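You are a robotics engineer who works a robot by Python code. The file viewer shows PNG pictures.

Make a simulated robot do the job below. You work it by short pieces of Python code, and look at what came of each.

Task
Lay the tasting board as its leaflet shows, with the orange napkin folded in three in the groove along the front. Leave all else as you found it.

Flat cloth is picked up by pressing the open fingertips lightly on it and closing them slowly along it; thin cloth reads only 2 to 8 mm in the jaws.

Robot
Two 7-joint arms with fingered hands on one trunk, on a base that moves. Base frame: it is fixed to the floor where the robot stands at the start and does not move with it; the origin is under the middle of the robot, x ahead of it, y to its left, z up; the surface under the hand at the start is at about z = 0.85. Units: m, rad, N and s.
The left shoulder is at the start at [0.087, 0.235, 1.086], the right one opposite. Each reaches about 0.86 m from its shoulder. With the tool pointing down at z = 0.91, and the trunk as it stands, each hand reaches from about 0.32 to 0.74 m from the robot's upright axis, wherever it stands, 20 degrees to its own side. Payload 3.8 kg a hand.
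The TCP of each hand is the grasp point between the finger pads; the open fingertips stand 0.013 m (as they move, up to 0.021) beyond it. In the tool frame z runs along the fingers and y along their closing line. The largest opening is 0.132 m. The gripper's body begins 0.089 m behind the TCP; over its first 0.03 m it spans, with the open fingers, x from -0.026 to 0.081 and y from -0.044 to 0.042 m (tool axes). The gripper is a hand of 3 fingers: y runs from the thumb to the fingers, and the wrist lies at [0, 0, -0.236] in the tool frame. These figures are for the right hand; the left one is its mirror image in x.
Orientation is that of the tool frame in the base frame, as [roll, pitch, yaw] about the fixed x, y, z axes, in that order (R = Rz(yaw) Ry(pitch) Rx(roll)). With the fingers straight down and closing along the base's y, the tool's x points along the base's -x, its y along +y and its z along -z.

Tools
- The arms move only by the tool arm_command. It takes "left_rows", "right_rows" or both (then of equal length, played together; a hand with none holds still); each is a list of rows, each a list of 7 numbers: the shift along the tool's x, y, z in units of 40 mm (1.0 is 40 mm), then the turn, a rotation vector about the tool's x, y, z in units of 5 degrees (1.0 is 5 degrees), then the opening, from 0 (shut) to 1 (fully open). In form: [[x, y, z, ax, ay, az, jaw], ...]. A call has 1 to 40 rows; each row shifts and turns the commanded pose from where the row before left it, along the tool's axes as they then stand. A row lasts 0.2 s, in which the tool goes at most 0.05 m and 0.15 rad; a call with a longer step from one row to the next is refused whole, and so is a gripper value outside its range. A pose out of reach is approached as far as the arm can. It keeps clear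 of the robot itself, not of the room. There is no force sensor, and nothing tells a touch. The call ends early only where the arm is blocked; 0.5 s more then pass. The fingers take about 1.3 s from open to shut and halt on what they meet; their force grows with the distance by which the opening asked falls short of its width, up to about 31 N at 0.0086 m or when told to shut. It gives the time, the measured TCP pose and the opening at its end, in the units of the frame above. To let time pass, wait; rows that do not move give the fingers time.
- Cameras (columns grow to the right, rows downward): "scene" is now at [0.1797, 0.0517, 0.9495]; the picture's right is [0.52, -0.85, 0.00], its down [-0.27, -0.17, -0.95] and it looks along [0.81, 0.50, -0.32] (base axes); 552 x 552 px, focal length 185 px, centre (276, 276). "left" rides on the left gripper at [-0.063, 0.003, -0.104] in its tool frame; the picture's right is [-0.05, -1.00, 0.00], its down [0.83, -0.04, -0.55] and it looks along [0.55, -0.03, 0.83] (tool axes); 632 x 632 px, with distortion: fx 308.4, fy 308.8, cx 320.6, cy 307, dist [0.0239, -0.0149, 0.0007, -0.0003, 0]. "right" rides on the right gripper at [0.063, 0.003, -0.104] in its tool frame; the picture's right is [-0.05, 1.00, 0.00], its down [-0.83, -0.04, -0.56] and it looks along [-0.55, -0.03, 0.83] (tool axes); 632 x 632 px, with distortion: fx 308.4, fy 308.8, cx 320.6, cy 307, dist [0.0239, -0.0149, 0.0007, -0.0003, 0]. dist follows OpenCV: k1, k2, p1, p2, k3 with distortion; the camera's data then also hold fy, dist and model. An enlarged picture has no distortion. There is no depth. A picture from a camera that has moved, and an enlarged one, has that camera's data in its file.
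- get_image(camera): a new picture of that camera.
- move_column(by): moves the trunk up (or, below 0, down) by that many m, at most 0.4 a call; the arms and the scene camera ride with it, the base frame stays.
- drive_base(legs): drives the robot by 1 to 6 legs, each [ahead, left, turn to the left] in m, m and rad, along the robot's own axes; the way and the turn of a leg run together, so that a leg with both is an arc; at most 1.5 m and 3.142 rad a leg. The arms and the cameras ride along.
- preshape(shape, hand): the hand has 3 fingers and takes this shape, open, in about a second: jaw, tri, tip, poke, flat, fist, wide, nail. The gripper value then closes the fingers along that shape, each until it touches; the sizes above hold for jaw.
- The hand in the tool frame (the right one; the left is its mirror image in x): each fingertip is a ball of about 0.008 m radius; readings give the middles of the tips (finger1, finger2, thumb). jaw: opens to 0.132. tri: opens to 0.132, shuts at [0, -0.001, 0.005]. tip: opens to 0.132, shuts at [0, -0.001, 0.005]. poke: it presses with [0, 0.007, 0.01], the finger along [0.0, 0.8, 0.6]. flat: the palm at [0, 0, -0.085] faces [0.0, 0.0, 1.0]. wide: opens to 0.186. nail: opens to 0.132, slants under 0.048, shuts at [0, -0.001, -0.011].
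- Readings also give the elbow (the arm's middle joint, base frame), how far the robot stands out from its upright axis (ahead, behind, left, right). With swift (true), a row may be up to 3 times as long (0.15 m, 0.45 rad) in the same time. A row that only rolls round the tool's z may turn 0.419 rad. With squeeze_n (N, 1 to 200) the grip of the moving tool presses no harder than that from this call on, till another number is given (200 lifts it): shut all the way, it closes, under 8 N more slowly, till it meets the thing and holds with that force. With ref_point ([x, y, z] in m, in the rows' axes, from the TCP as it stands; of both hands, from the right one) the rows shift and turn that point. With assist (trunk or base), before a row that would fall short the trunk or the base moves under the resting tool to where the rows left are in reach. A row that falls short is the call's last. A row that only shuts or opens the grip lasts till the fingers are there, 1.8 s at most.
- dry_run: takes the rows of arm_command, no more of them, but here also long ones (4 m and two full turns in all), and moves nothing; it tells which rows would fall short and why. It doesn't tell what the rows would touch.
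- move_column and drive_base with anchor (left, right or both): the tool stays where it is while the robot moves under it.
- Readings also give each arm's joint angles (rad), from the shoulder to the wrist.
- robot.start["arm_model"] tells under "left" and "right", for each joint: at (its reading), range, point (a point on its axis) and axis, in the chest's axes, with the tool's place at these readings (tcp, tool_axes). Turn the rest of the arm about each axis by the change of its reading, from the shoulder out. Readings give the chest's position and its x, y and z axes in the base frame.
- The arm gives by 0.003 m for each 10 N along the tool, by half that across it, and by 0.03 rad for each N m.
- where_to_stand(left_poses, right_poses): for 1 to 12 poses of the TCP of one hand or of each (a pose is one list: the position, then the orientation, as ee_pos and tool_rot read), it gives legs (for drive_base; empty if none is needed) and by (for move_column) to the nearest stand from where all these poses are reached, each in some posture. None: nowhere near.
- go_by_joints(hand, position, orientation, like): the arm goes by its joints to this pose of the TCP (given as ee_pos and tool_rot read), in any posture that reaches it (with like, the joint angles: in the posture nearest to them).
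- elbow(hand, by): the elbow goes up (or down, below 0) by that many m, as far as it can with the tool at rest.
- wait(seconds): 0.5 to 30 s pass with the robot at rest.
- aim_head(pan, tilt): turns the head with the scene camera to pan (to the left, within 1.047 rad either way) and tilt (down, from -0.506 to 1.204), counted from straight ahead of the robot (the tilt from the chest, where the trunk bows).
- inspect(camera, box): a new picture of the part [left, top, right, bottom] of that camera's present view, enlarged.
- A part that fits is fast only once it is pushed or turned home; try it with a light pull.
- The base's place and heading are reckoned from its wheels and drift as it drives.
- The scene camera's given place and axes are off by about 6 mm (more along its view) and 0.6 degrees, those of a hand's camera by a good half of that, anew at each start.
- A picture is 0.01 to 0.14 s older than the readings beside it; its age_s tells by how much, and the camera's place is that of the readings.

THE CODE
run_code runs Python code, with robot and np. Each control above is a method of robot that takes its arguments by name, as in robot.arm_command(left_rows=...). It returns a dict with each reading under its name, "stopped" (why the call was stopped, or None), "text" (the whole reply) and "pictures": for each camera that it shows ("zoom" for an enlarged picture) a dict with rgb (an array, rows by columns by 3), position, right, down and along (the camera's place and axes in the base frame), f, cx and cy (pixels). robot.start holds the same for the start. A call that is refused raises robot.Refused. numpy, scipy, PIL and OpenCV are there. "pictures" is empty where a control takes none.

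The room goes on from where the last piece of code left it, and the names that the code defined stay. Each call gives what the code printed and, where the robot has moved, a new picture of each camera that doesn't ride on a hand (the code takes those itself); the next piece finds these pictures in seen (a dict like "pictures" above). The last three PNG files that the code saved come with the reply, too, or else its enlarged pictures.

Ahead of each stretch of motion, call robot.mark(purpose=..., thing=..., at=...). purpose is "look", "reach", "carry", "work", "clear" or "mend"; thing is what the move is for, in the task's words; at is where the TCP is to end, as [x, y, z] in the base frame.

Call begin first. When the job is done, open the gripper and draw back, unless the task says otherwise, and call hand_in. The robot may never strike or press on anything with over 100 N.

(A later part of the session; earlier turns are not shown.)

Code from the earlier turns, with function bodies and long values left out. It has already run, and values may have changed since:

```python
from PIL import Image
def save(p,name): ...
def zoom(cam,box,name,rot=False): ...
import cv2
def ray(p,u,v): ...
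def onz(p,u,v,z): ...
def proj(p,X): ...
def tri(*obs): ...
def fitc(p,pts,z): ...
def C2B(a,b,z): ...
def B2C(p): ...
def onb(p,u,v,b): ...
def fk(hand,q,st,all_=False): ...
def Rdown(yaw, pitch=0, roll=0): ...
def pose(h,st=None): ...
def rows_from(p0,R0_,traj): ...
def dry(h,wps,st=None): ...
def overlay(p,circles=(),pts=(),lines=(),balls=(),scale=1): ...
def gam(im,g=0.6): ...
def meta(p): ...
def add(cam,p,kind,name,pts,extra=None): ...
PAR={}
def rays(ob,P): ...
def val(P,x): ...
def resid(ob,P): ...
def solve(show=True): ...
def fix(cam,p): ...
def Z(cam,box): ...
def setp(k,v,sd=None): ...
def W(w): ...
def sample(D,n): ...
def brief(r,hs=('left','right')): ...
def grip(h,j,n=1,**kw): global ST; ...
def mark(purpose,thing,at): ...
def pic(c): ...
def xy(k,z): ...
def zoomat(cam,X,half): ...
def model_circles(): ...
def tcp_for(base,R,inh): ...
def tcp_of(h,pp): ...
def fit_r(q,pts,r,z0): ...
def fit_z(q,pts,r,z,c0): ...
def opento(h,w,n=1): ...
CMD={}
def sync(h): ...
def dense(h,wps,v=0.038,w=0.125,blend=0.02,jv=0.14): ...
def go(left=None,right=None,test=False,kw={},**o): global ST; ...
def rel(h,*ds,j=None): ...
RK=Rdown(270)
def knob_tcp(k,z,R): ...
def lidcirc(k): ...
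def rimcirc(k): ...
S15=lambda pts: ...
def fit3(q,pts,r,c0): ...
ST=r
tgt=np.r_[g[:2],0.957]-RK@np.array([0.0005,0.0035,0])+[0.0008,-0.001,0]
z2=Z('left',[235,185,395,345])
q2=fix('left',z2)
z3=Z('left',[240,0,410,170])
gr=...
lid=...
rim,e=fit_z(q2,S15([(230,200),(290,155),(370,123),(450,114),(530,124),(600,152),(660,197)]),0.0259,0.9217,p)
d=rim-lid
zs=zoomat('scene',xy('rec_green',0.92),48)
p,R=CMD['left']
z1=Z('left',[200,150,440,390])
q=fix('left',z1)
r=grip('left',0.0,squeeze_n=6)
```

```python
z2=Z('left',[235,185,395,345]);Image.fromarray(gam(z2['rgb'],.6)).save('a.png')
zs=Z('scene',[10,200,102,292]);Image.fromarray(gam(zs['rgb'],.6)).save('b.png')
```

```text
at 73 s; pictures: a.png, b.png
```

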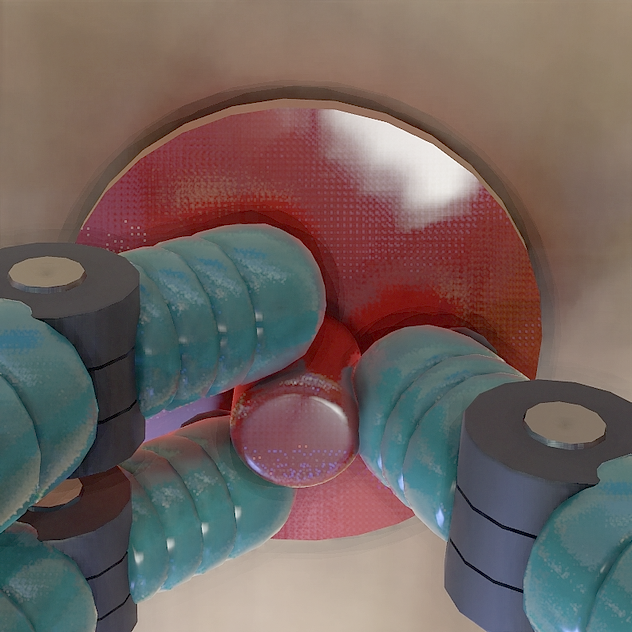

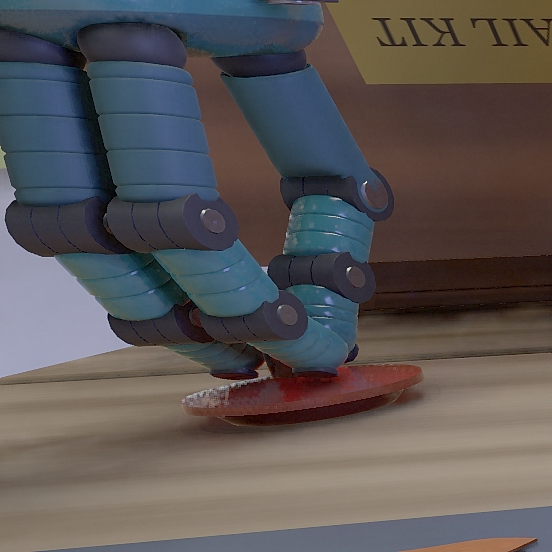

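```python
p=CMD['left'][0]
tgt=np.r_[gr[:2],0.958]+(np.array([0.3994,-0.0178,0])-[0.3968,-0.0181,0])
mark('carry','red lid',tgt-[0,0,0.015])
go(left=[(p+[0,0,0.05],RK),(C2B(0.48,0.16,0.975),RK),(tgt+[0,0,0.022],RK),(tgt,RK)],v=0.034,blend=0.016)
print(ST['left_fingertips'])
z2=Z('left',[235,185,395,345]);q2=fix('left',z2)
Image.fromarray(cv2.resize(gam(z2['rgb'],.6),None,fx=1.5,fy=1.5,interpolation=cv2.INTER_CUBIC)).save('a.png')
zs=zoomat('scene',xy('rec_red',0.925),48);Image.fromarray(gam(zs['rgb'],.6)).save('b.png')
```

```text
left B [0.3824 0.0598 0.9571] C [ 0.3863 -0.0244  0.9571] rpy [180.    0.1 -90.1] w 0.0026 q [ 2.06  0.94 -1.11  2.1  -1.3   1.7   1.87] elb [0.446 0.266 1.148]
t 77.3 stopped None chest [0.0401, 0.0001, 1.0783]
 off left [ 0.0008 -0.0006 -0.0009]
[[-0.012, 0.0057, 0.0054], [0.0125, 0.0102, 0.0056], [0.0, -0.0108, 0.0048]]
at 77 s; pictures: scene, a.png, b.png
```

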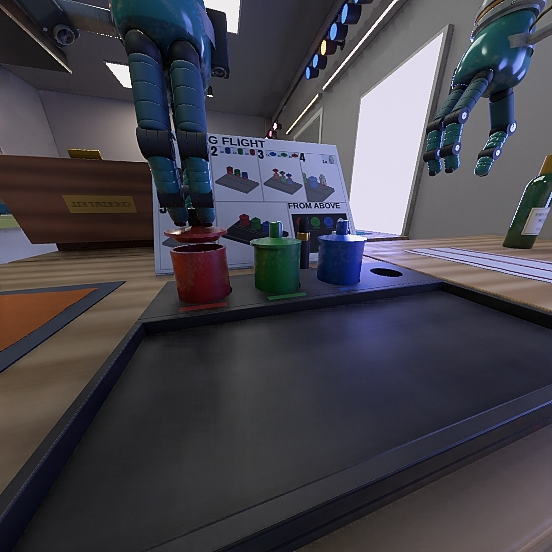

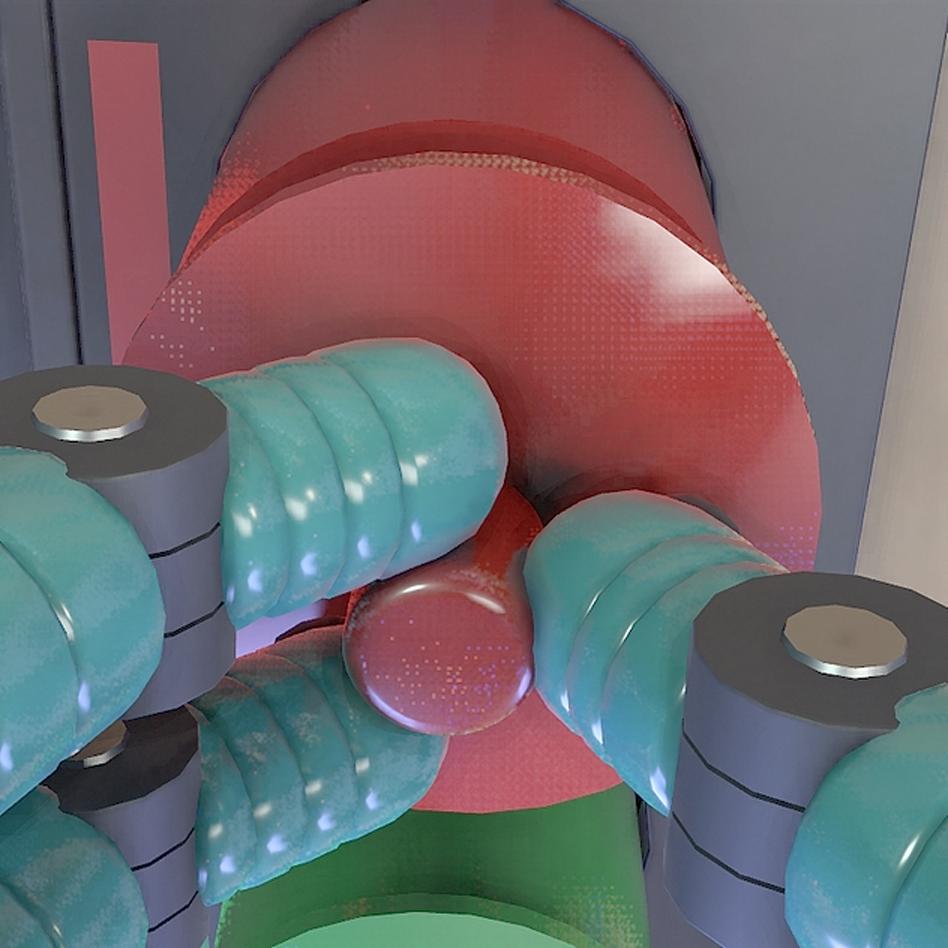

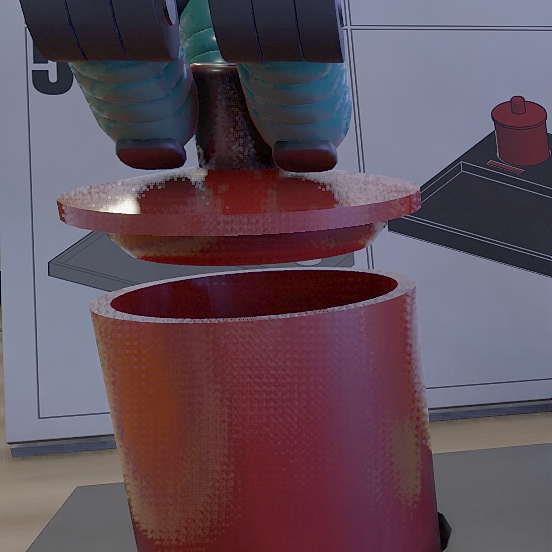

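```python
p,R=tcp_of('left',z2)
lid,e=fit_r(q2,S15([(122,360),(180,275),(280,200),(380,170),(460,164),(560,180),(670,228),(765,325),(810,425),(822,500),(480,813),(590,794)]),0.028,0.94);print('lid',lid,e,R.T@(lid-p))
rim,e=fit_z(q2,S15([(228,212),(290,162),(370,129),(450,119),(530,128),(600,156),(660,200)]),0.0259,0.9217,p);print('rim',rim,e)
d=rim-lid;print(d);d[2]=0
assert np.linalg.norm(d)<0.003
go(left=rel('left',d+[0,0,-0.004],d+[0,0,-0.0152]),v=0.006,blend=0.002)
zs=zoomat('scene',xy('rec_red',0.92),48);Image.fromarray(gam(zs['rgb'],.6)).save('b.png')
```

```text
lid [0.3808 0.0603 0.9399] 0.00021271399223072793 [0.0008 0.0009 0.0174]
rim [0.3803 0.0602 0.9217] 0.0001630319562360774
[-0.0006 -0.0001 -0.0182]
left B [0.3804 0.0606 0.9442] C [ 0.3845 -0.0232  0.9442] rpy [180.    0.1 -90.1] w 0.0029 q [ 2.04  0.94 -1.13  2.12 -1.32  1.68  1.88] elb [0.45  0.267 1.14 ]
t 78.5 stopped None chest [0.0402, 0.0001, 1.0783]
 off left [-0.0006  0.0003  0.0014]
at 79 s; pictures: scene, b.png
```

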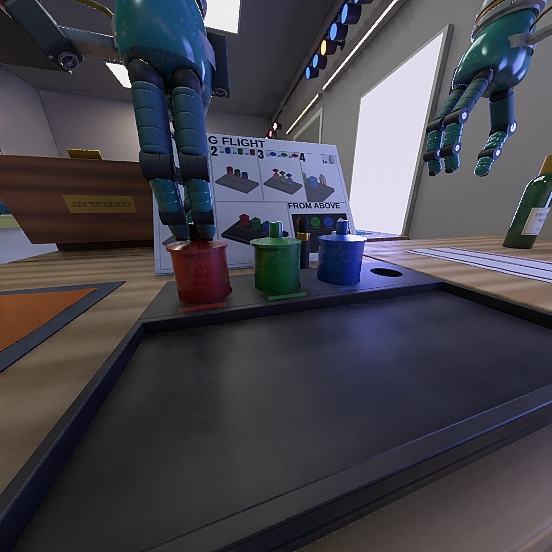

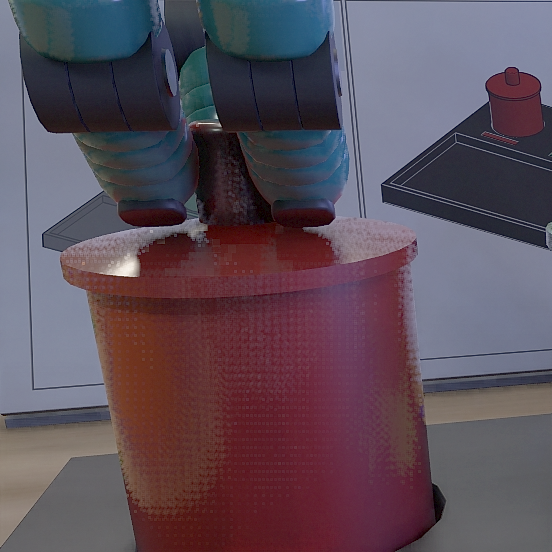

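```python
p,R=CMD['left']
mark('clear','red lid',C2B(0.36,0.36,1.03))
opento('left',0.028)
go(left=[(p+[0,0,0.05],RK,W(0.03)),(C2B(0.38,0.1,1.02),RK),(C2B(0.36,0.36,1.03),RK,W(0.05))],v=0.042)
L5=pic('left');save(L5,'c.png')
RB=Rdown(90)
mark('reach','bottle',xy('bot',0.897))
go(right=[(C2B(0.46,-0.29,1.0),Rdown(115),W(0.06)),(xy('bot',0.975),RB,W(0.056)),(xy('bot',0.95),RB)],w=0.14,blend=0.016)
def botcirc(k='bot',dz=0): return [(xy(k,PAR['zbs'][0]+dz),PAR['rb'][0]),(xy(k,PAR['zbn'][0]+dz),PAR['rbn'][0]),(xy(k,PAR['zbn'][0]+dz),PAR['rbh'][0])]
z1=Z('right',[200,130,440,370]);q=fix('right',z1)
Image.fromarray(overlay(dict(q,rgb=gam(q['rgb'],.8)),botcirc())).save('a.png');print(tcp_of('right',z1)[0])
zs=Z('scene',[160,200,380,320]);Image.fromarray(cv2.resize(gam(zs['rgb'],.6),None,fx=2,fy=2,interpolation=cv2.INTER_CUBIC)).save('b.png')
```

```text
left B [0.3805 0.0606 0.9445] C [ 0.3846 -0.0232  0.9445] rpy [-179.9    0.1  -90.1] w 0.0278 q [ 2.04  0.94 -1.13  2.12 -1.32  1.68  1.88] elb [0.448 0.265 1.142]
t 79.7 stopped None chest [0.0401, 0.0001, 1.0783]
[[-0.0119, 0.0219, 0.005], [0.0121, 0.0221, 0.0049], [-0.0004, -0.0223, 0.0042]]
left B [0.2749 0.4293 1.0312] C [0.3613 0.3596 1.0312] rpy [-179.9    0.   -90.1] w 0.0487 q [ 1.87  2.36 -1.03  2.23 -1.    1.75  0.64] elb [0.115 0.514 1.198]
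t 82.8 stopped None chest [0.0402, 0.0001, 1.0782]
 off left [ 0.0014 -0.0001  0.0012]
right B [ 0.5282 -0.1349  0.9502] C [ 0.4865 -0.246   0.9502] rpy [-180.     0.2   90.2] w 0.0569 q [ 2.05  1.03 -1.24  1.65  1.76 -1.69  0.87] elb [ 0.276 -0.454  1.146]
t 86.2 stopped None chest [0.0399, -0.0007, 1.0791]
 off right [-0.0011  0.0017  0.0002]
[ 0.5278 -0.1335  0.95  ]
at 86 s; pictures: scene, c.png, a.png, b.png
```

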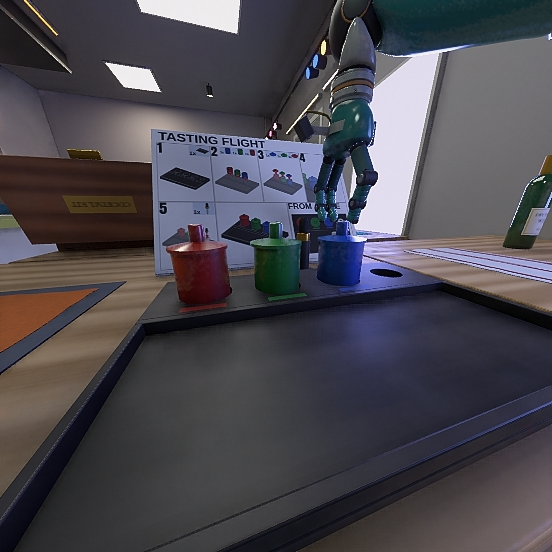

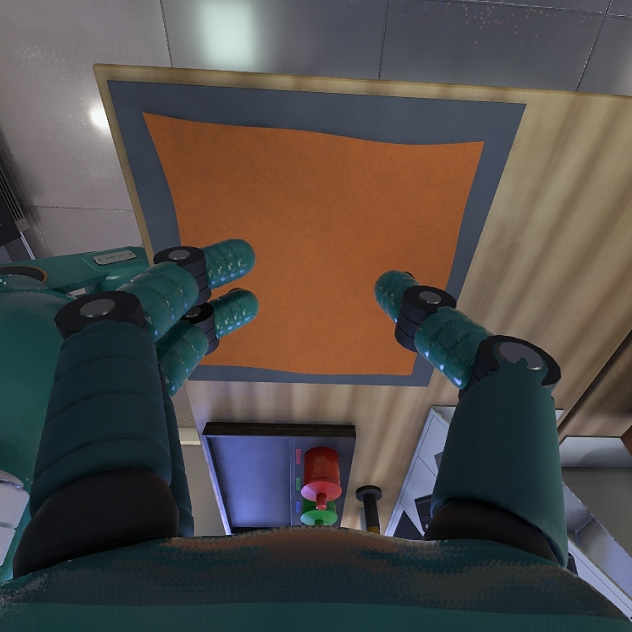

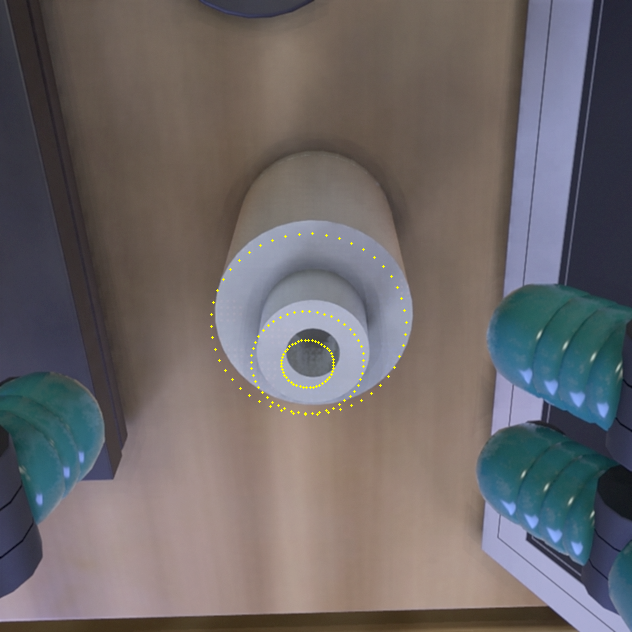

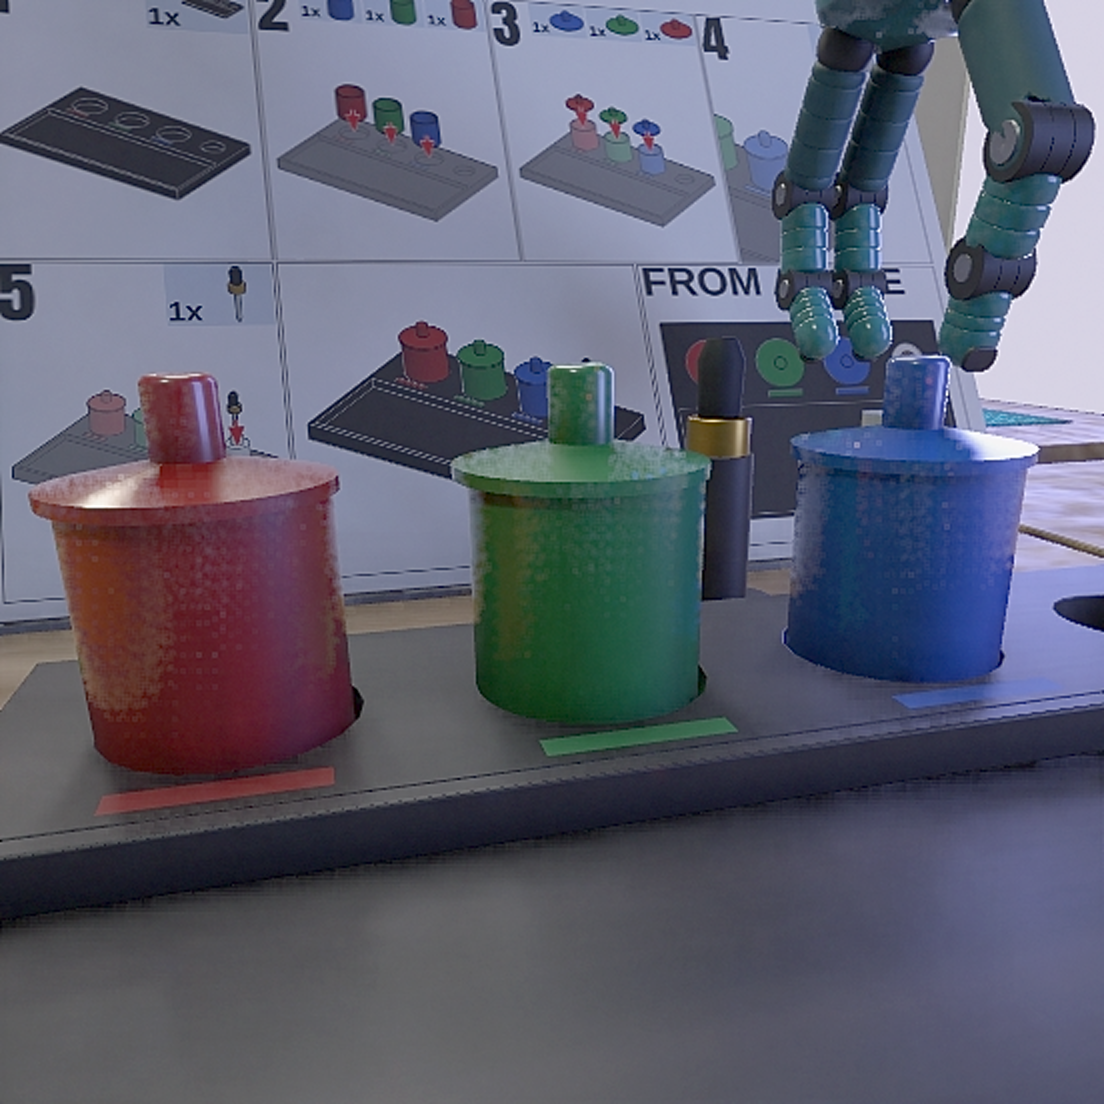

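```python
p,R=tcp_of('right',z1)
bs,e=fit_r(q,[(215,312),(243,247),(314,220),(385,247),(413,313),(392,372),(232,368)],0.0189,0.905);print(bs,e)
bn,e=fit_z(q,[(256,352),(272,315),(313,300),(353,315),(370,353),(313,404)],0.0101,0.9203,bs);print(bn,e,PAR['bot'])
add('right',z1,'circ','bot',[(215,312),(243,247),(314,220),(385,247),(413,313),(392,372),(232,368)],('rb','zbs'))
add('right',z1,'circ','bot',[(256,352),(272,315),(313,300),(353,315),(370,353),(313,404)],('rbn','zbn'))
add('right',z1,'circ','bot',[(286,352),(313,328),(340,352),(313,376)],('rbh','zbn'))
add('right',z1,'circ','bot',[(315,151)],('rb','zt'))
solve(['bot','cam_r','rb','zb','stand','rec_bot'])
tg=np.r_[(PAR['bot']+bn[:2])/2,0.8975]-RB@np.array([0,0.001,0])
go(right=[(tg+[0,0,0.03],RB),(tg,RB,W(0.052))],v=0.02,blend=0.01)
grip('right',0.0,squeeze_n=10)
z1=Z('right',[200,160,440,400]);q=fix('right',z1)
Image.fromarray(overlay(dict(q,rgb=gam(q['rgb'],.8)),botcirc())).save('a.png');print(tcp_of('right',z1)[0])
```

```text
[ 0.5298 -0.1333  0.908 ] 0.00021166181970240158
[ 0.5299 -0.1345  0.9203] 0.000104171456126902 [ 0.5293 -0.1366]
rms 0.5794872437130147
cam_right [ 0.0026  0.0003  0.0031  0.0052  0.0032 -0.0061] +- [0.3 0.5 0.8 0.8 0.9 1.2]
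rball [0.0084] +- [0.5]
zb [0.8739] +- [1.]
rec_bot [ 0.4321 -0.1724] +- [0.6 0.6]
bot [ 0.5303 -0.1353] +- [0.3 0.3]
rb [0.019] +- [0.2]
zbs [0.9051] +- [1.]
zbn [0.9198] +- [1.]
rbn [0.0101] +- [0.2]
rbh [0.0047] +- [0.2]
stand [ 0.5057 -0.0685] +- [0.5 0.4]
rbulb [0.0072] +- [0.4]
right B [ 0.5303 -0.1338  0.8998] C [ 0.4888 -0.2454  0.8998] rpy [-180.     0.2   90.3] w 0.0512 q [ 1.96  1.02 -1.26  1.69  1.68 -1.61  0.89] elb [ 0.277 -0.456  1.123]
t 87.7 stopped None chest [0.0399, -0.0007, 1.0791]
 off right [0.0011 0.0013 0.0023]
right B [ 0.5305 -0.1341  0.8998] C [ 0.4889 -0.2457  0.8998] rpy [-180.     0.2   90.2] w 0.0287 q [ 1.96  1.02 -1.26  1.69  1.68 -1.61  0.89] elb [ 0.278 -0.458  1.124]
t 89.0 stopped None chest [0.04, -0.0007, 1.0791]
[[0.0124, 0.023, 0.0053], [-0.0121, 0.0263, 0.0063], [0.0003, -0.0234, 0.004]]
[ 0.5278 -0.1333  0.8982]
at 89 s; pictures: scene, a.png
```

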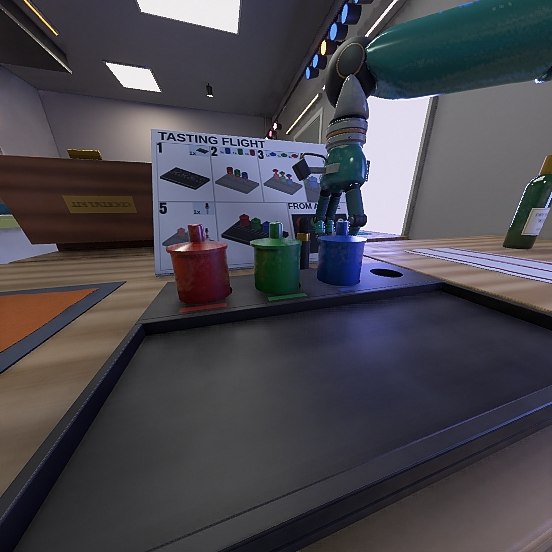

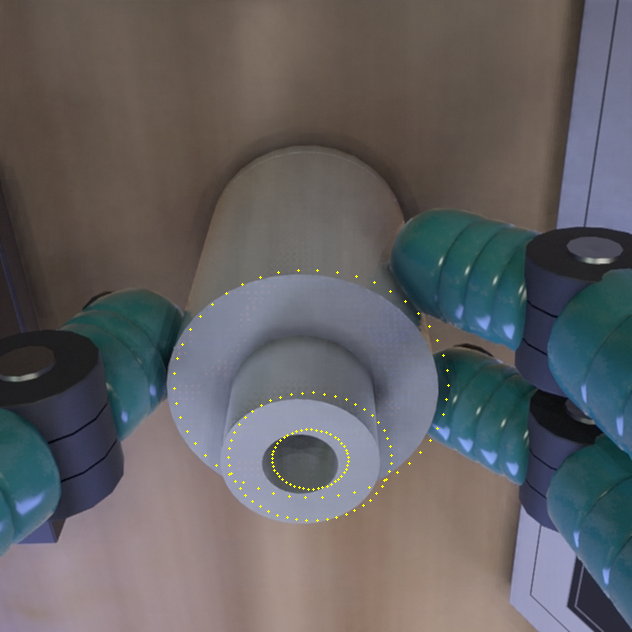

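```python
p,R=CMD['right']
tgt=xy('rec_bot',0.9295)
mark('carry','bottle',tgt-[0,0,0.022])
go(right=[(p+[0,0,0.045]+C2B(0,-0.005,0),RB),(tgt+[0,0,0.015],RB),(tgt,RB)],v=0.028,blend=0.011)
print(ST['right_fingertips'])
z1=Z('right',[200,160,440,400]);q=fix('right',z1)
Image.fromarray(cv2.resize(gam(z1['rgb'],.6),None,fx=1.5,fy=1.5,interpolation=cv2.INTER_CUBIC)).save('a.png');print(tcp_of('right',z1)[0])
zs=zoomat('scene',xy('rec_bot',0.905),48);Image.fromarray(gam(zs['rgb'],.6)).save('b.png')
```

```text
right B [ 0.4314 -0.1726  0.9276] C [ 0.3838 -0.2619  0.9276] rpy [-180.     0.2   90.2] w 0.0289 q [ 1.97  1.28 -1.2   2.1   1.8  -1.62  1.07] elb [ 0.217 -0.507  1.147]
t 91.0 stopped None chest [0.0409, -0.0009, 1.0793]
 off right [-0.0007 -0.0002 -0.0019]
[[0.012, 0.0222, 0.0052], [-0.0118, 0.0258, 0.0042], [0.0003, -0.0234, 0.004]]
[ 0.4316 -0.1713  0.9278]
at 91 s; pictures: scene, a.png, b.png
```

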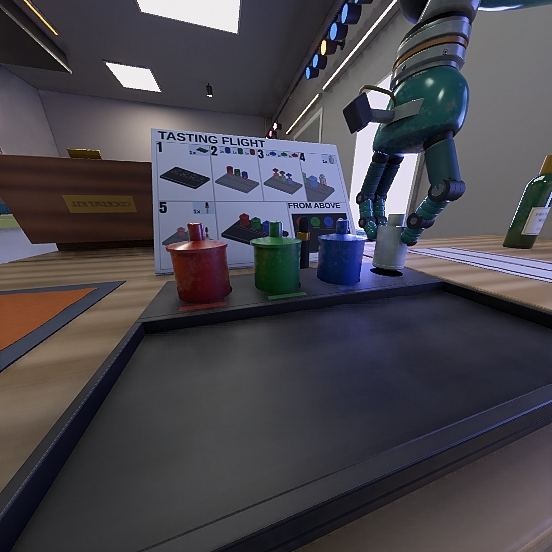

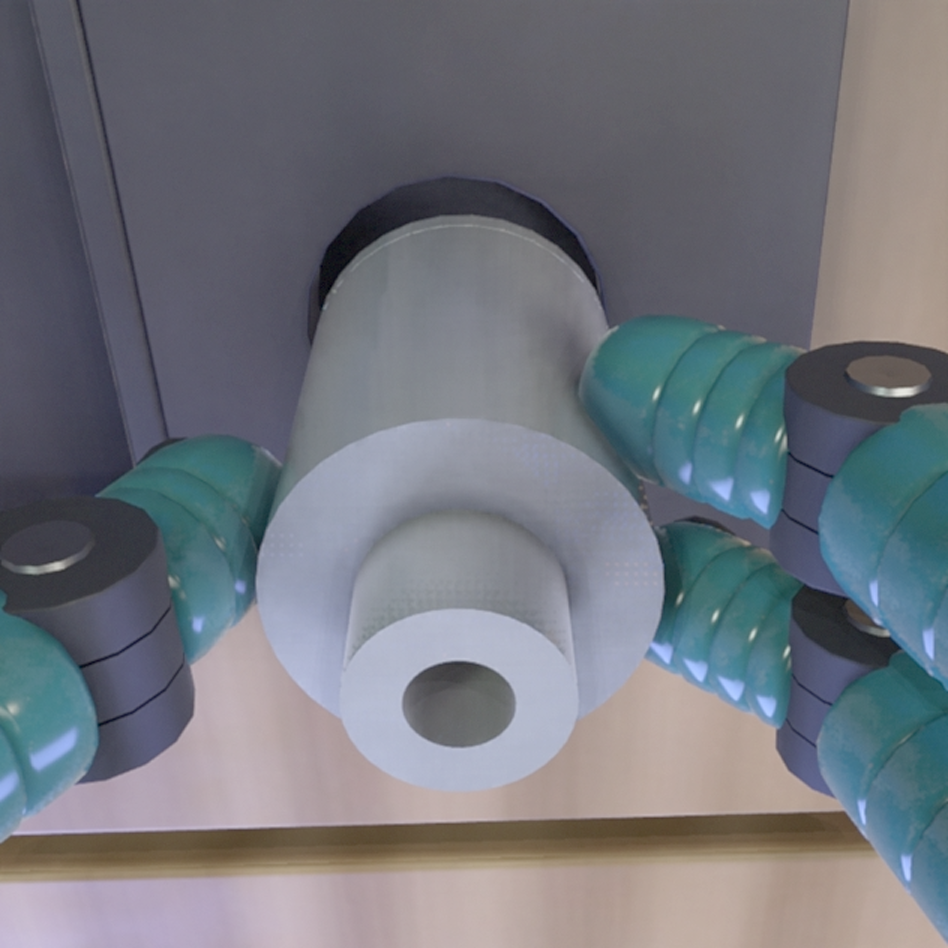

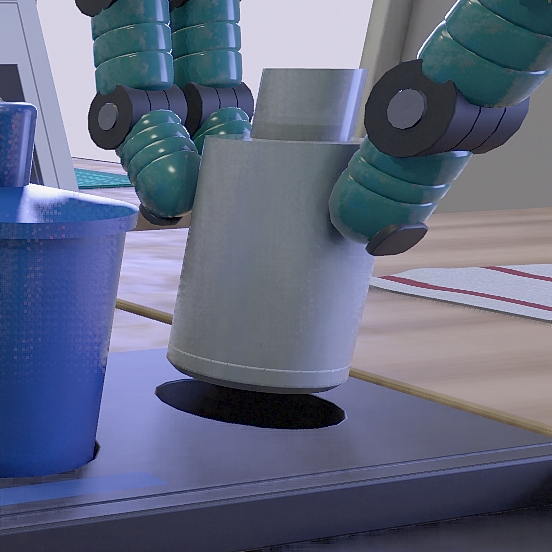

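```python
p,R=tcp_of('right',z1)
sh,e=fit_r(q,S15([(257,580),(290,490),(370,435),(460,419),(560,440),(635,500),(665,590),(625,685),(295,680)]),0.019,0.935);print('sh',sh,e)
bz=sh[2]-0.054
bs,e=fit_z(q,S15([(327,300),(360,255),(410,225),(465,215),(520,225),(570,258),(598,297)]),0.019,bz+0.0015,sh);print('foot',bs,e)
rp=S15([(307,320),(318,265),(358,212),(400,188),(450,177),(500,183),(545,205),(585,245),(604,300)])
rec,e=fit_z(q,rp,0.0198,PAR['zb'][0],sh);print('rec',rec,e,fit_r(q,rp,0.0198,0.874))
qs=fix('scene',zs)
def bearing(q,pts): 
    a=[np.arctan2(*ray(q,u,v)[1][1::-1]) for u,v in pts];return np.mean(a),abs(a[0]-a[1])/2
b1=bearing(qs,[(167,356),(349,376)]);b2=bearing(qs,[(155,391),(347,415)]);print(b1,b2,'lateral',(b2[0]-b1[0])*0.29)
d=rec-bs;d[2]=0;print(d,'lat',d@np.array([-np.sin(b1[0]),np.cos(b1[0]),0]))
```

```text
sh [ 0.4338 -0.1749  0.9341] 0.0001832083528508638
foot [ 0.4334 -0.1737  0.8816] 9.260612409782779e-05
rec [ 0.4322 -0.1722  0.8739] 0.00018201102487487922 (array([ 0.4321, -0.1719,  0.8751]), np.float64(0.00012264352646075907))
(np.float64(-0.6030362510307762), np.float64(0.06520270350776469)) (np.float64(-0.6029518008358955), np.float64(0.0697883461770199)) lateral 2.4490556515397443e-05
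[-0.0013  0.0014  0.    ] lat 0.0004503778272826675
at 91 s; pictures: none, as the robot has not moved
```

```python
d=np.array([-0.0011,0.0009,0])
go(right=rel('right',d+[0,0,-0.003],d+[0,0,-0.0215]),v=0.007,blend=0.002)
z1=Z('right',[200,160,440,400]);q=fix('right',z1);Image.fromarray(gam(z1['rgb'],.6)).save('a.png');print(tcp_of('right',z1)[0])
zs=zoomat('scene',xy('rec_bot',0.905),48);Image.fromarray(gam(zs['rgb'],.6)).save('b.png')
```

```text
right B [ 0.4321 -0.1708  0.909 ] C [ 0.3849 -0.2603  0.909 ] rpy [179.9   0.2  90.3] w 0.0293 q [ 1.93  1.27 -1.21  2.12  1.76 -1.59  1.08] elb [ 0.218 -0.511  1.137]
t 92.3 stopped None chest [0.0405, -0.0007, 1.0794]
 off right [0.0011 0.0007 0.001 ]
[ 0.4312 -0.17    0.9084]
at 92 s; pictures: scene, a.png, b.png
```

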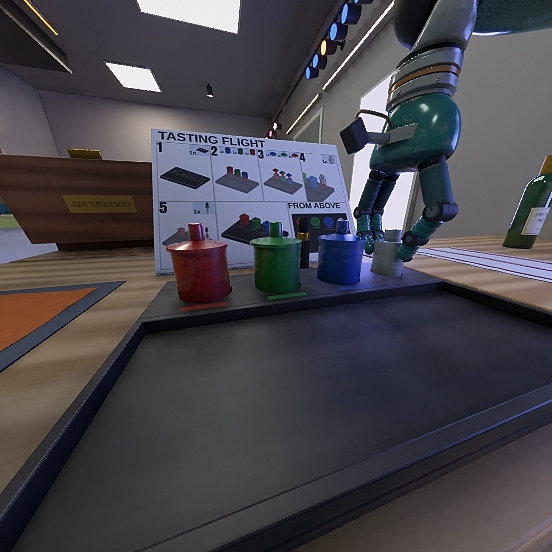

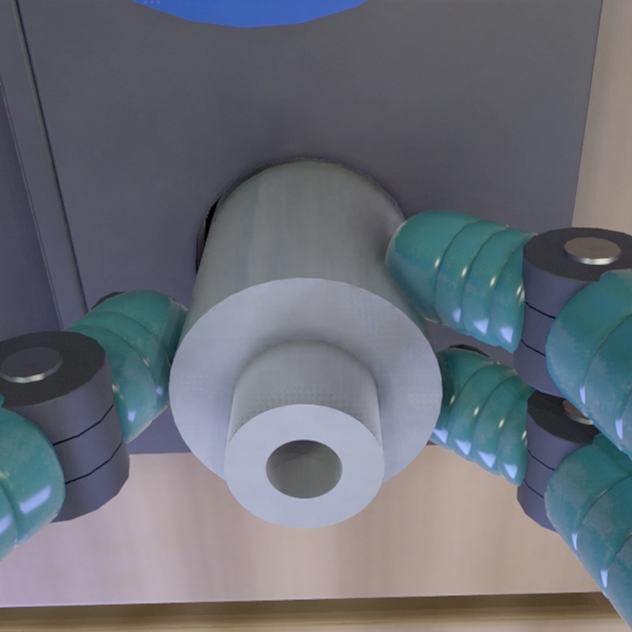

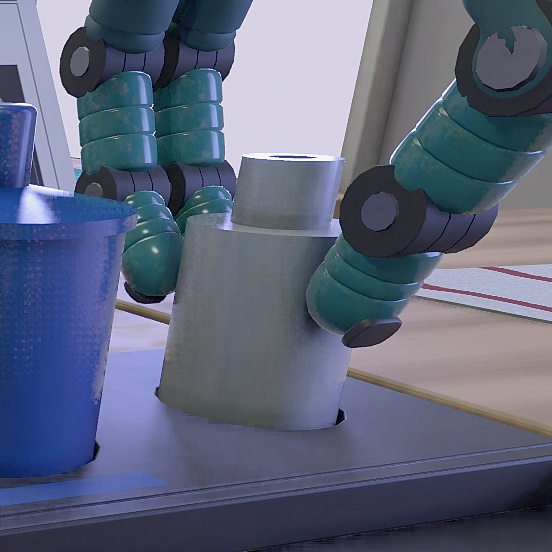

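```python
p,R=CMD['right']
mark('clear','bottle',p+[0,0,0.06])
opento('right',0.052)
zh=Z('right',[250,270,380,400]);save(zh,'c.png')
mark('reach','dropper',xy('stand',0.923))
go(right=[(p+[0,0,0.072],RB,W(0.05)),(xy('stand',0.985),RB,W(0.038)),(xy('stand',0.965),RB)],v=0.034,blend=0.013)
z1=Z('right',[220,170,420,370]);q=fix('right',z1)
dc=[(xy('stand',PAR['zcol'][0]),PAR['rcol'][0]),(xy('stand',PAR['zsb'][0]),PAR['rsb'][0])]
Image.fromarray(overlay(dict(q,rgb=gam(q['rgb'],.6)),dc,[PAR['drop_top']])).save('a.png');print(tcp_of('right',z1)[0])
zs=zoomat('scene',xy('stand',0.945),46);Image.fromarray(gam(zs['rgb'],.6)).save('b.png')
```

```text
right B [ 0.4312 -0.1694  0.9074] C [ 0.3843 -0.2587  0.9074] rpy [-180.     0.2   90.2] w 0.0516 q [ 1.93  1.27 -1.21  2.12  1.76 -1.58  1.08] elb [ 0.22  -0.51   1.134]
t 93.4 stopped None chest [0.0408, -0.0009, 1.0793]
[[0.0116, 0.0338, 0.0053], [-0.0123, 0.0343, 0.0044], [0.0002, -0.0344, 0.0042]]
right B [ 0.5058 -0.0675  0.9669] C [ 0.4792 -0.1754  0.9669] rpy [-180.     0.2   90.3] w 0.0382 q [ 2.11  0.88 -1.24  1.64  1.78 -1.7   1.03] elb [ 0.304 -0.412  1.16 ]
t 95.7 stopped None chest [0.0395, 0.0004, 1.0803]
 off right [0.0001 0.001  0.0019]
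[ 0.5053 -0.0665  0.9655]
at 96 s; pictures: scene, c.png, a.png, b.png
```

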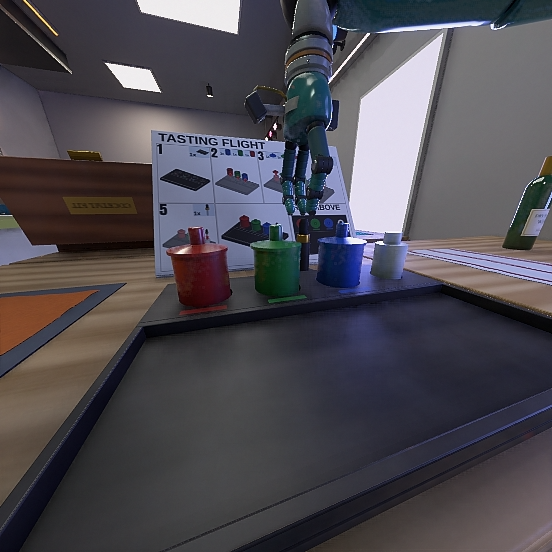

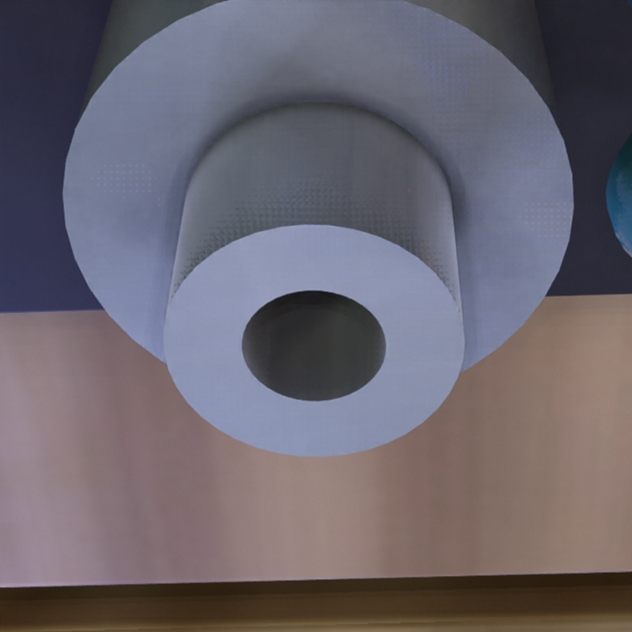

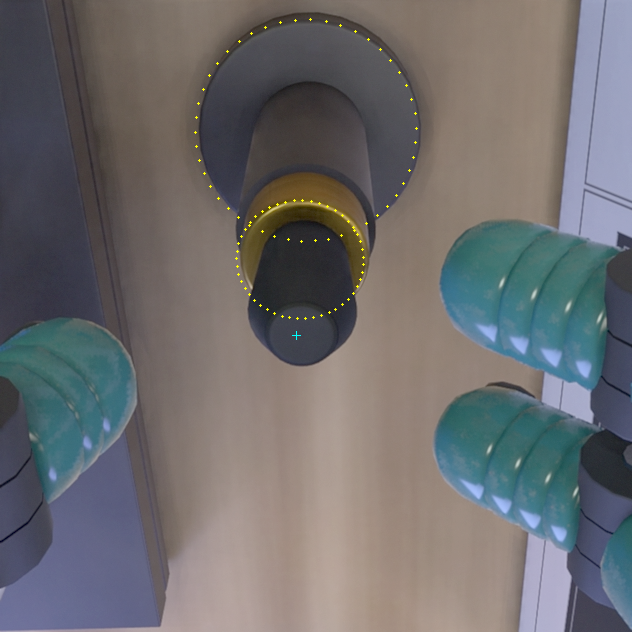

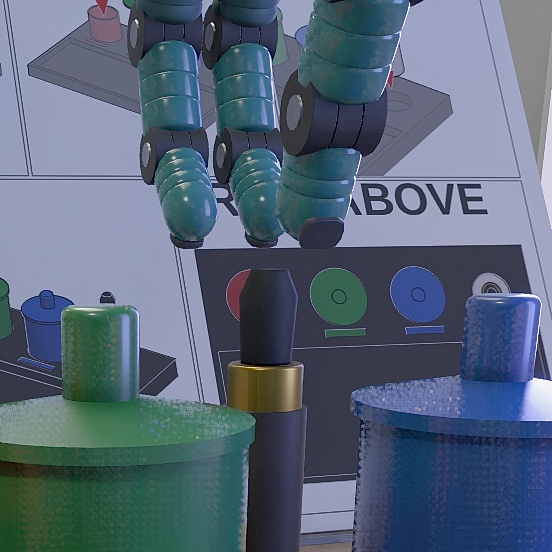

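```python
hole,e=fit_r(fix('right',zh),[(164,338),(205,260),(314,224),(425,260),(465,340),(420,425),(314,457),(205,422)],0.0101,0.93);print('neck top',hole,e,fitc(fix('right',zh),[(242,346),(314,290),(386,346),(314,401)],hole[2]))
tg=xy('stand',0.9222)+C2B(-0.001,-0.0012,0)
go(right=[(tg+[0,0,0.025],RB),(tg,RB,W(0.032))],v=0.018,blend=0.008)
grip('right',0.0,squeeze_n=7)
z1=Z('right',[220,200,420,400]);q=fix('right',z1)
Image.fromarray(overlay(dict(q,rgb=gam(q['rgb'],.6)),dc,[PAR['drop_top']])).save('a.png');print(tcp_of('right',z1)[0])
zs=zoomat('scene',xy('stand',0.93),46);Image.fromarray(gam(zs['rgb'],.6)).save('b.png')
```

```text
neck top [ 0.4329 -0.1738  0.9308] 0.00012094638206172625 (array([ 0.4329, -0.1737]), np.float64(0.0048120318308180286), np.float64(3.3160040700756094e-06))
right B [ 0.5056 -0.0694  0.9224] C [ 0.4786 -0.1772  0.9224] rpy [-179.9    0.2   90.2] w 0.0334 q [ 2.03  0.88 -1.26  1.69  1.72 -1.64  1.04] elb [ 0.307 -0.417  1.138]
t 96.9 stopped None chest [0.0396, 0.0003, 1.0803]
 off right [0.0006 0.0005 0.0002]
right B [ 0.5058 -0.0694  0.9227] C [ 0.4788 -0.1772  0.9227] rpy [-180.     0.2   90.2] w 0.0148 q [ 2.03  0.88 -1.26  1.69  1.72 -1.64  1.04] elb [ 0.307 -0.417  1.138]
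t 98.4 stopped None chest [0.0396, 0.0003, 1.0803]
[[0.0126, 0.0144, 0.0047], [-0.0113, 0.0145, 0.0053], [0.0001, -0.0151, 0.0032]]
[ 0.5045 -0.0673  0.9217]
at 98 s; pictures: scene, a.png, b.png
```

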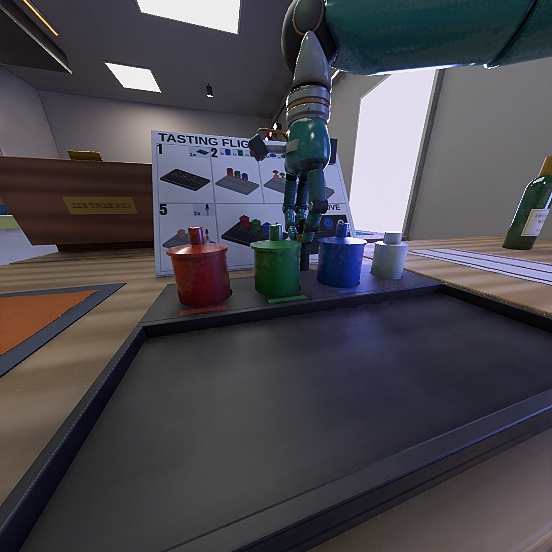

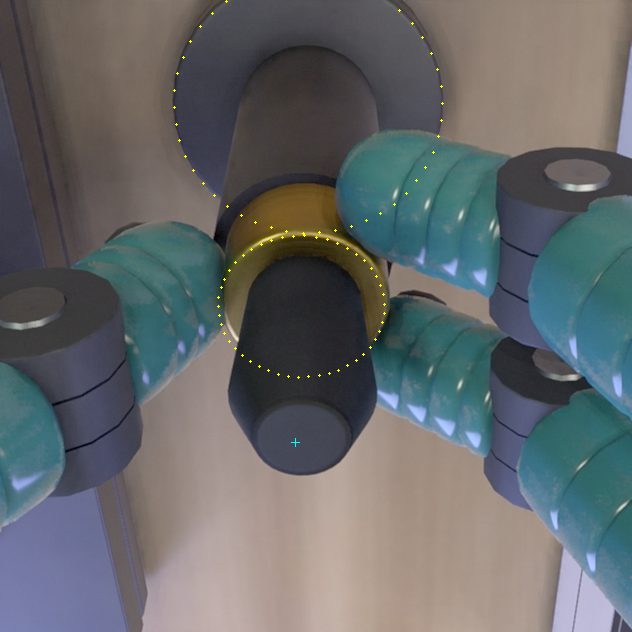

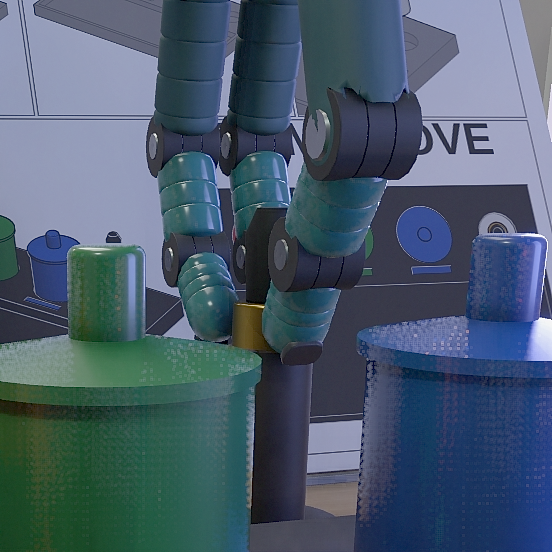

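```python
tgt=np.r_[hole[:2],0.9222+0.083]+(CMD['right'][0]-xy('stand',0))*[1,1,0]
mark('carry','dropper',np.r_[tgt[:2],0.9425])
go(right=rel('right',[0,0,0.082]),v=0.016,blend=0.008)
z1=Z('right',[220,160,420,360]);Image.fromarray(gam(z1['rgb'],.6)).save('a.png');print(tcp_of('right',z1)[0],ST['right_fingertips'])
zs=zoomat('scene',xy('stand',0.96),50);Image.fromarray(gam(zs['rgb'],.6)).save('b.png')
```

```text
right B [ 0.5049 -0.068   1.0053] C [ 0.4782 -0.1757  1.0053] rpy [-180.     0.2   90.2] w 0.0141 q [ 2.19  0.89 -1.21  1.6   1.84 -1.77  1.01] elb [ 0.3   -0.409  1.176]
t 100.4 stopped None chest [0.0406, 0.0003, 1.0763]
 off right [-0.0001  0.0019  0.0011]
[ 0.5036 -0.0681  1.0054] [[0.0118, 0.0135, 0.0036], [-0.0113, 0.0145, 0.0053], [0.0, -0.0152, 0.0038]]
at 100 s; pictures: scene, a.png, b.png
```

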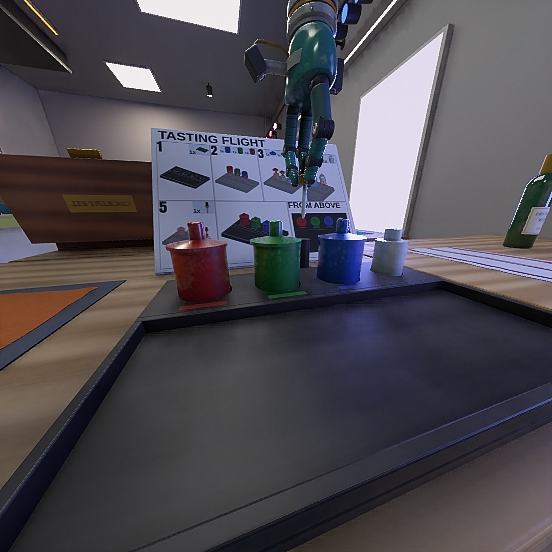

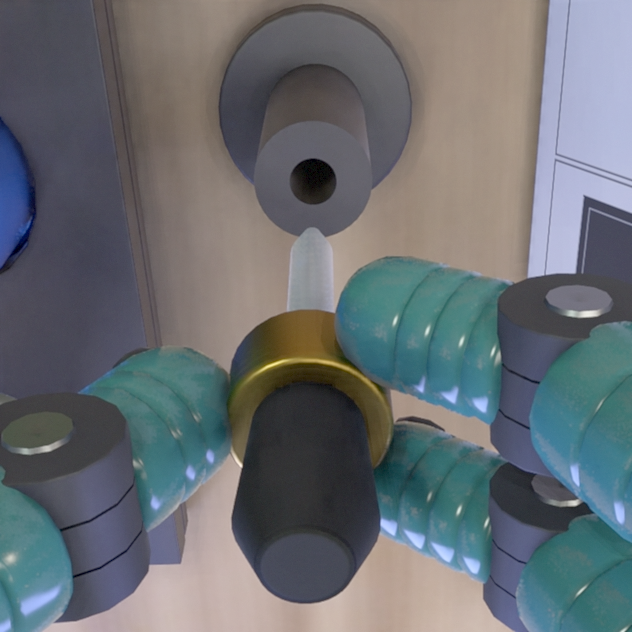

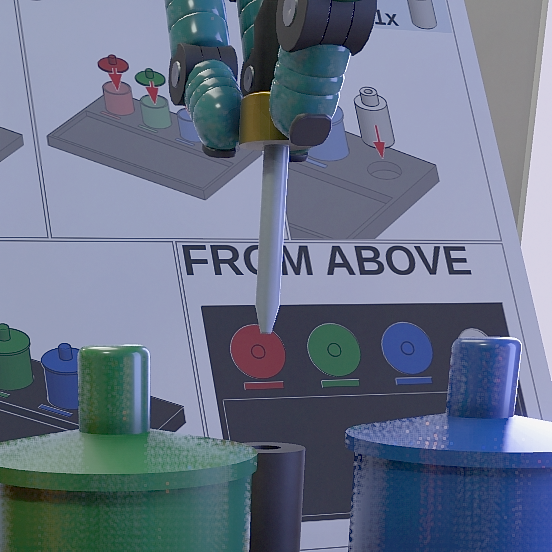

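```python
tip,e=tri((fix('right',z1),313,230),(fix('scene',zs),266,332));print(tip,e,tip-CMD['right'][0])
sh,_=fit_z(fix('right',z1),[(254,180),(313,121),(371,180),(290,232),(340,230)],0.0118,0.9105,tip);print('stand',sh)
tgt=CMD['right'][0]+(hole+[0,0,0.006]-tip)
go(right=[(tgt+[0,0,0.006],RB),(tgt,RB)],v=0.028,blend=0.01)
z1=Z('right',[260,190,380,310]);Image.fromarray(gam(z1['rgb'],.8)).save('a.png');print(tcp_of('right',z1)[0],ST['right_fingertips'])
zs=zoomat('scene',hole+[0,0,0.01],46);Image.fromarray(cv2.resize(gam(zs['rgb'],.8),None,fx=1.5,fy=1.5,interpolation=cv2.INTER_CUBIC)).save('b.png')
```

```text
[ 0.5053 -0.066   0.9439] [0.0001932321139343196, 0.00019323211393434107] [ 0.0003  0.0038 -0.0603]
stand [ 0.5053 -0.0683  0.9105]
right B [ 0.433  -0.1769  0.9979] C [ 0.3844 -0.2664  0.9979] rpy [-180.     0.1   90.2] w 0.0142 q [ 2.09  1.29 -1.14  2.02  1.93 -1.74  1.03] elb [ 0.215 -0.501  1.171]
t 102.3 stopped None chest [0.0405, 0.0004, 1.0766]
 off right [0.0004 0.0007 0.0008]
[ 0.433  -0.1755  0.9968] [[0.0118, 0.0135, 0.0036], [-0.0113, 0.0145, 0.0053], [0.0, -0.0152, 0.0038]]
at 102 s; pictures: scene, a.png, b.png
```

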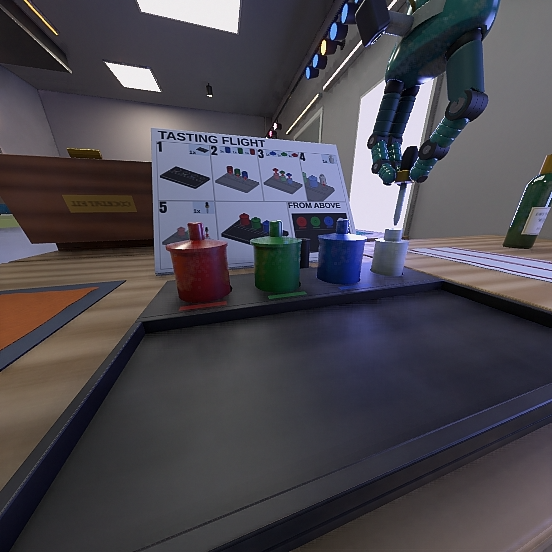

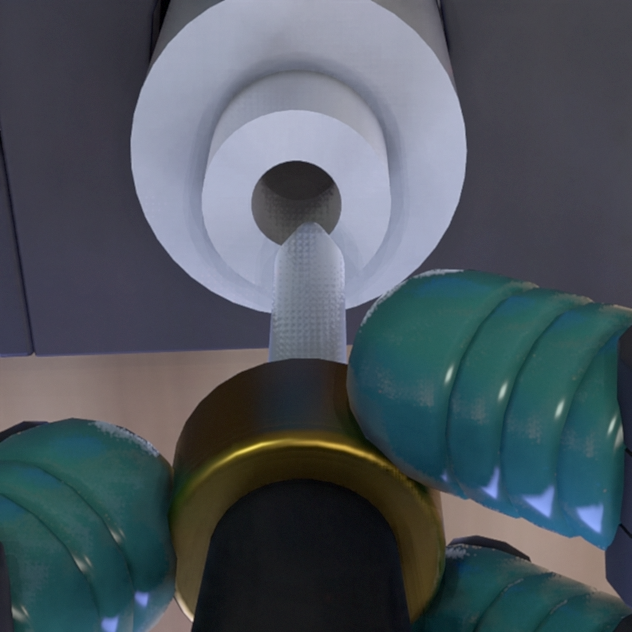

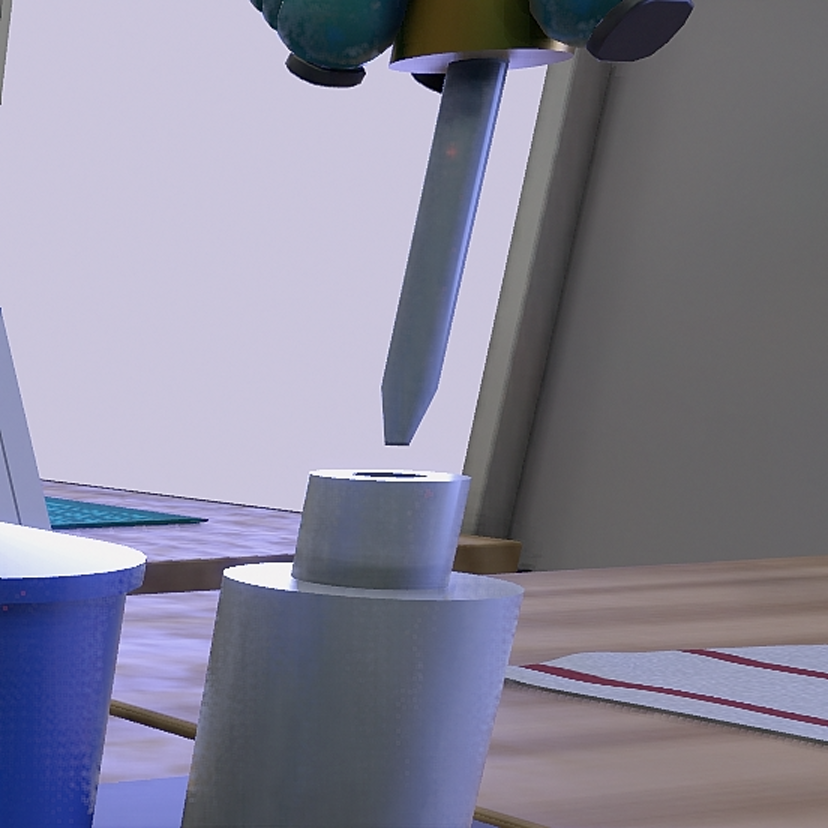

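```python
qh,qs=fix('right',z1),fix('scene',zs)
H,e1=tri((qh,297,204),(qs,*S15([(389,474)])[0]));T,e2=tri((qh,310,236),(qs,*S15([(397,444)])[0]))
print(H,e1,T,e2,B2C(H-T))
# collar underside centre
C,e3=tri((qh,308,482),(qs,*S15([(478,61)])[0]));print(C,e3,B2C(C-T),B2C(C-H))
print(fit_z(qh,[(185,420),(230,378),(305,359),(345,363)],0.0101,C[2],C))
```

```text
[ 0.4333 -0.1722  0.9326] [0.00026008117847918657, 0.0002600811784791465] [ 0.4351 -0.1738  0.9366] [0.00034148093779023573, 0.0003414809377901374] [-0.0014  0.0019 -0.0041]
[ 0.4354 -0.1749  0.9867] [0.0004134718010327247, 0.0004134718010326152] [ 0.0001 -0.0011  0.05  ] [ 0.0015 -0.0031  0.0541]
(array([ 0.4347, -0.175 ,  0.9867]), np.float64(0.00011311423170035258))
at 102 s; pictures: none, as the robot has not moved
```

```python
d=C2B(-0.0013,0.002,0);d2=C2B(-0.0012,0.0025,0)
go(right=rel('right',d+[0,0,-0.002],d+[0,0,-0.015],d2+[0,0,-0.0552]),v=0.007,blend=0.002)
z1=Z('right',[220,200,420,400]);Image.fromarray(gam(z1['rgb'],.8)).save('a.png');print(tcp_of('right',z1)[0],ST['right_fingertips'])
zs=zoomat('scene',hole+[0,0,-0.01],46);Image.fromarray(cv2.resize(gam(zs['rgb'],.8),None,fx=1.5,fy=1.5,interpolation=cv2.INTER_CUBIC)).save('b.png')
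```

```text
right B [ 0.4303 -0.1742  0.9427] C [ 0.3824 -0.2632  0.9427] rpy [-180.     0.2   90.2] w 0.014 q [ 2.    1.29 -1.18  2.1   1.83 -1.64  1.06] elb [ 0.214 -0.509  1.155]
t 104.7 stopped None chest [0.0402, 0.0004, 1.0767]
 off right [-0.0006  0.0012  0.0008]
[ 0.429  -0.1747  0.9426] [[0.0124, 0.0142, 0.0044], [-0.0113, 0.0145, 0.0053], [0.0, -0.0136, 0.0035]]
at 105 s; pictures: scene, a.png, b.png
```

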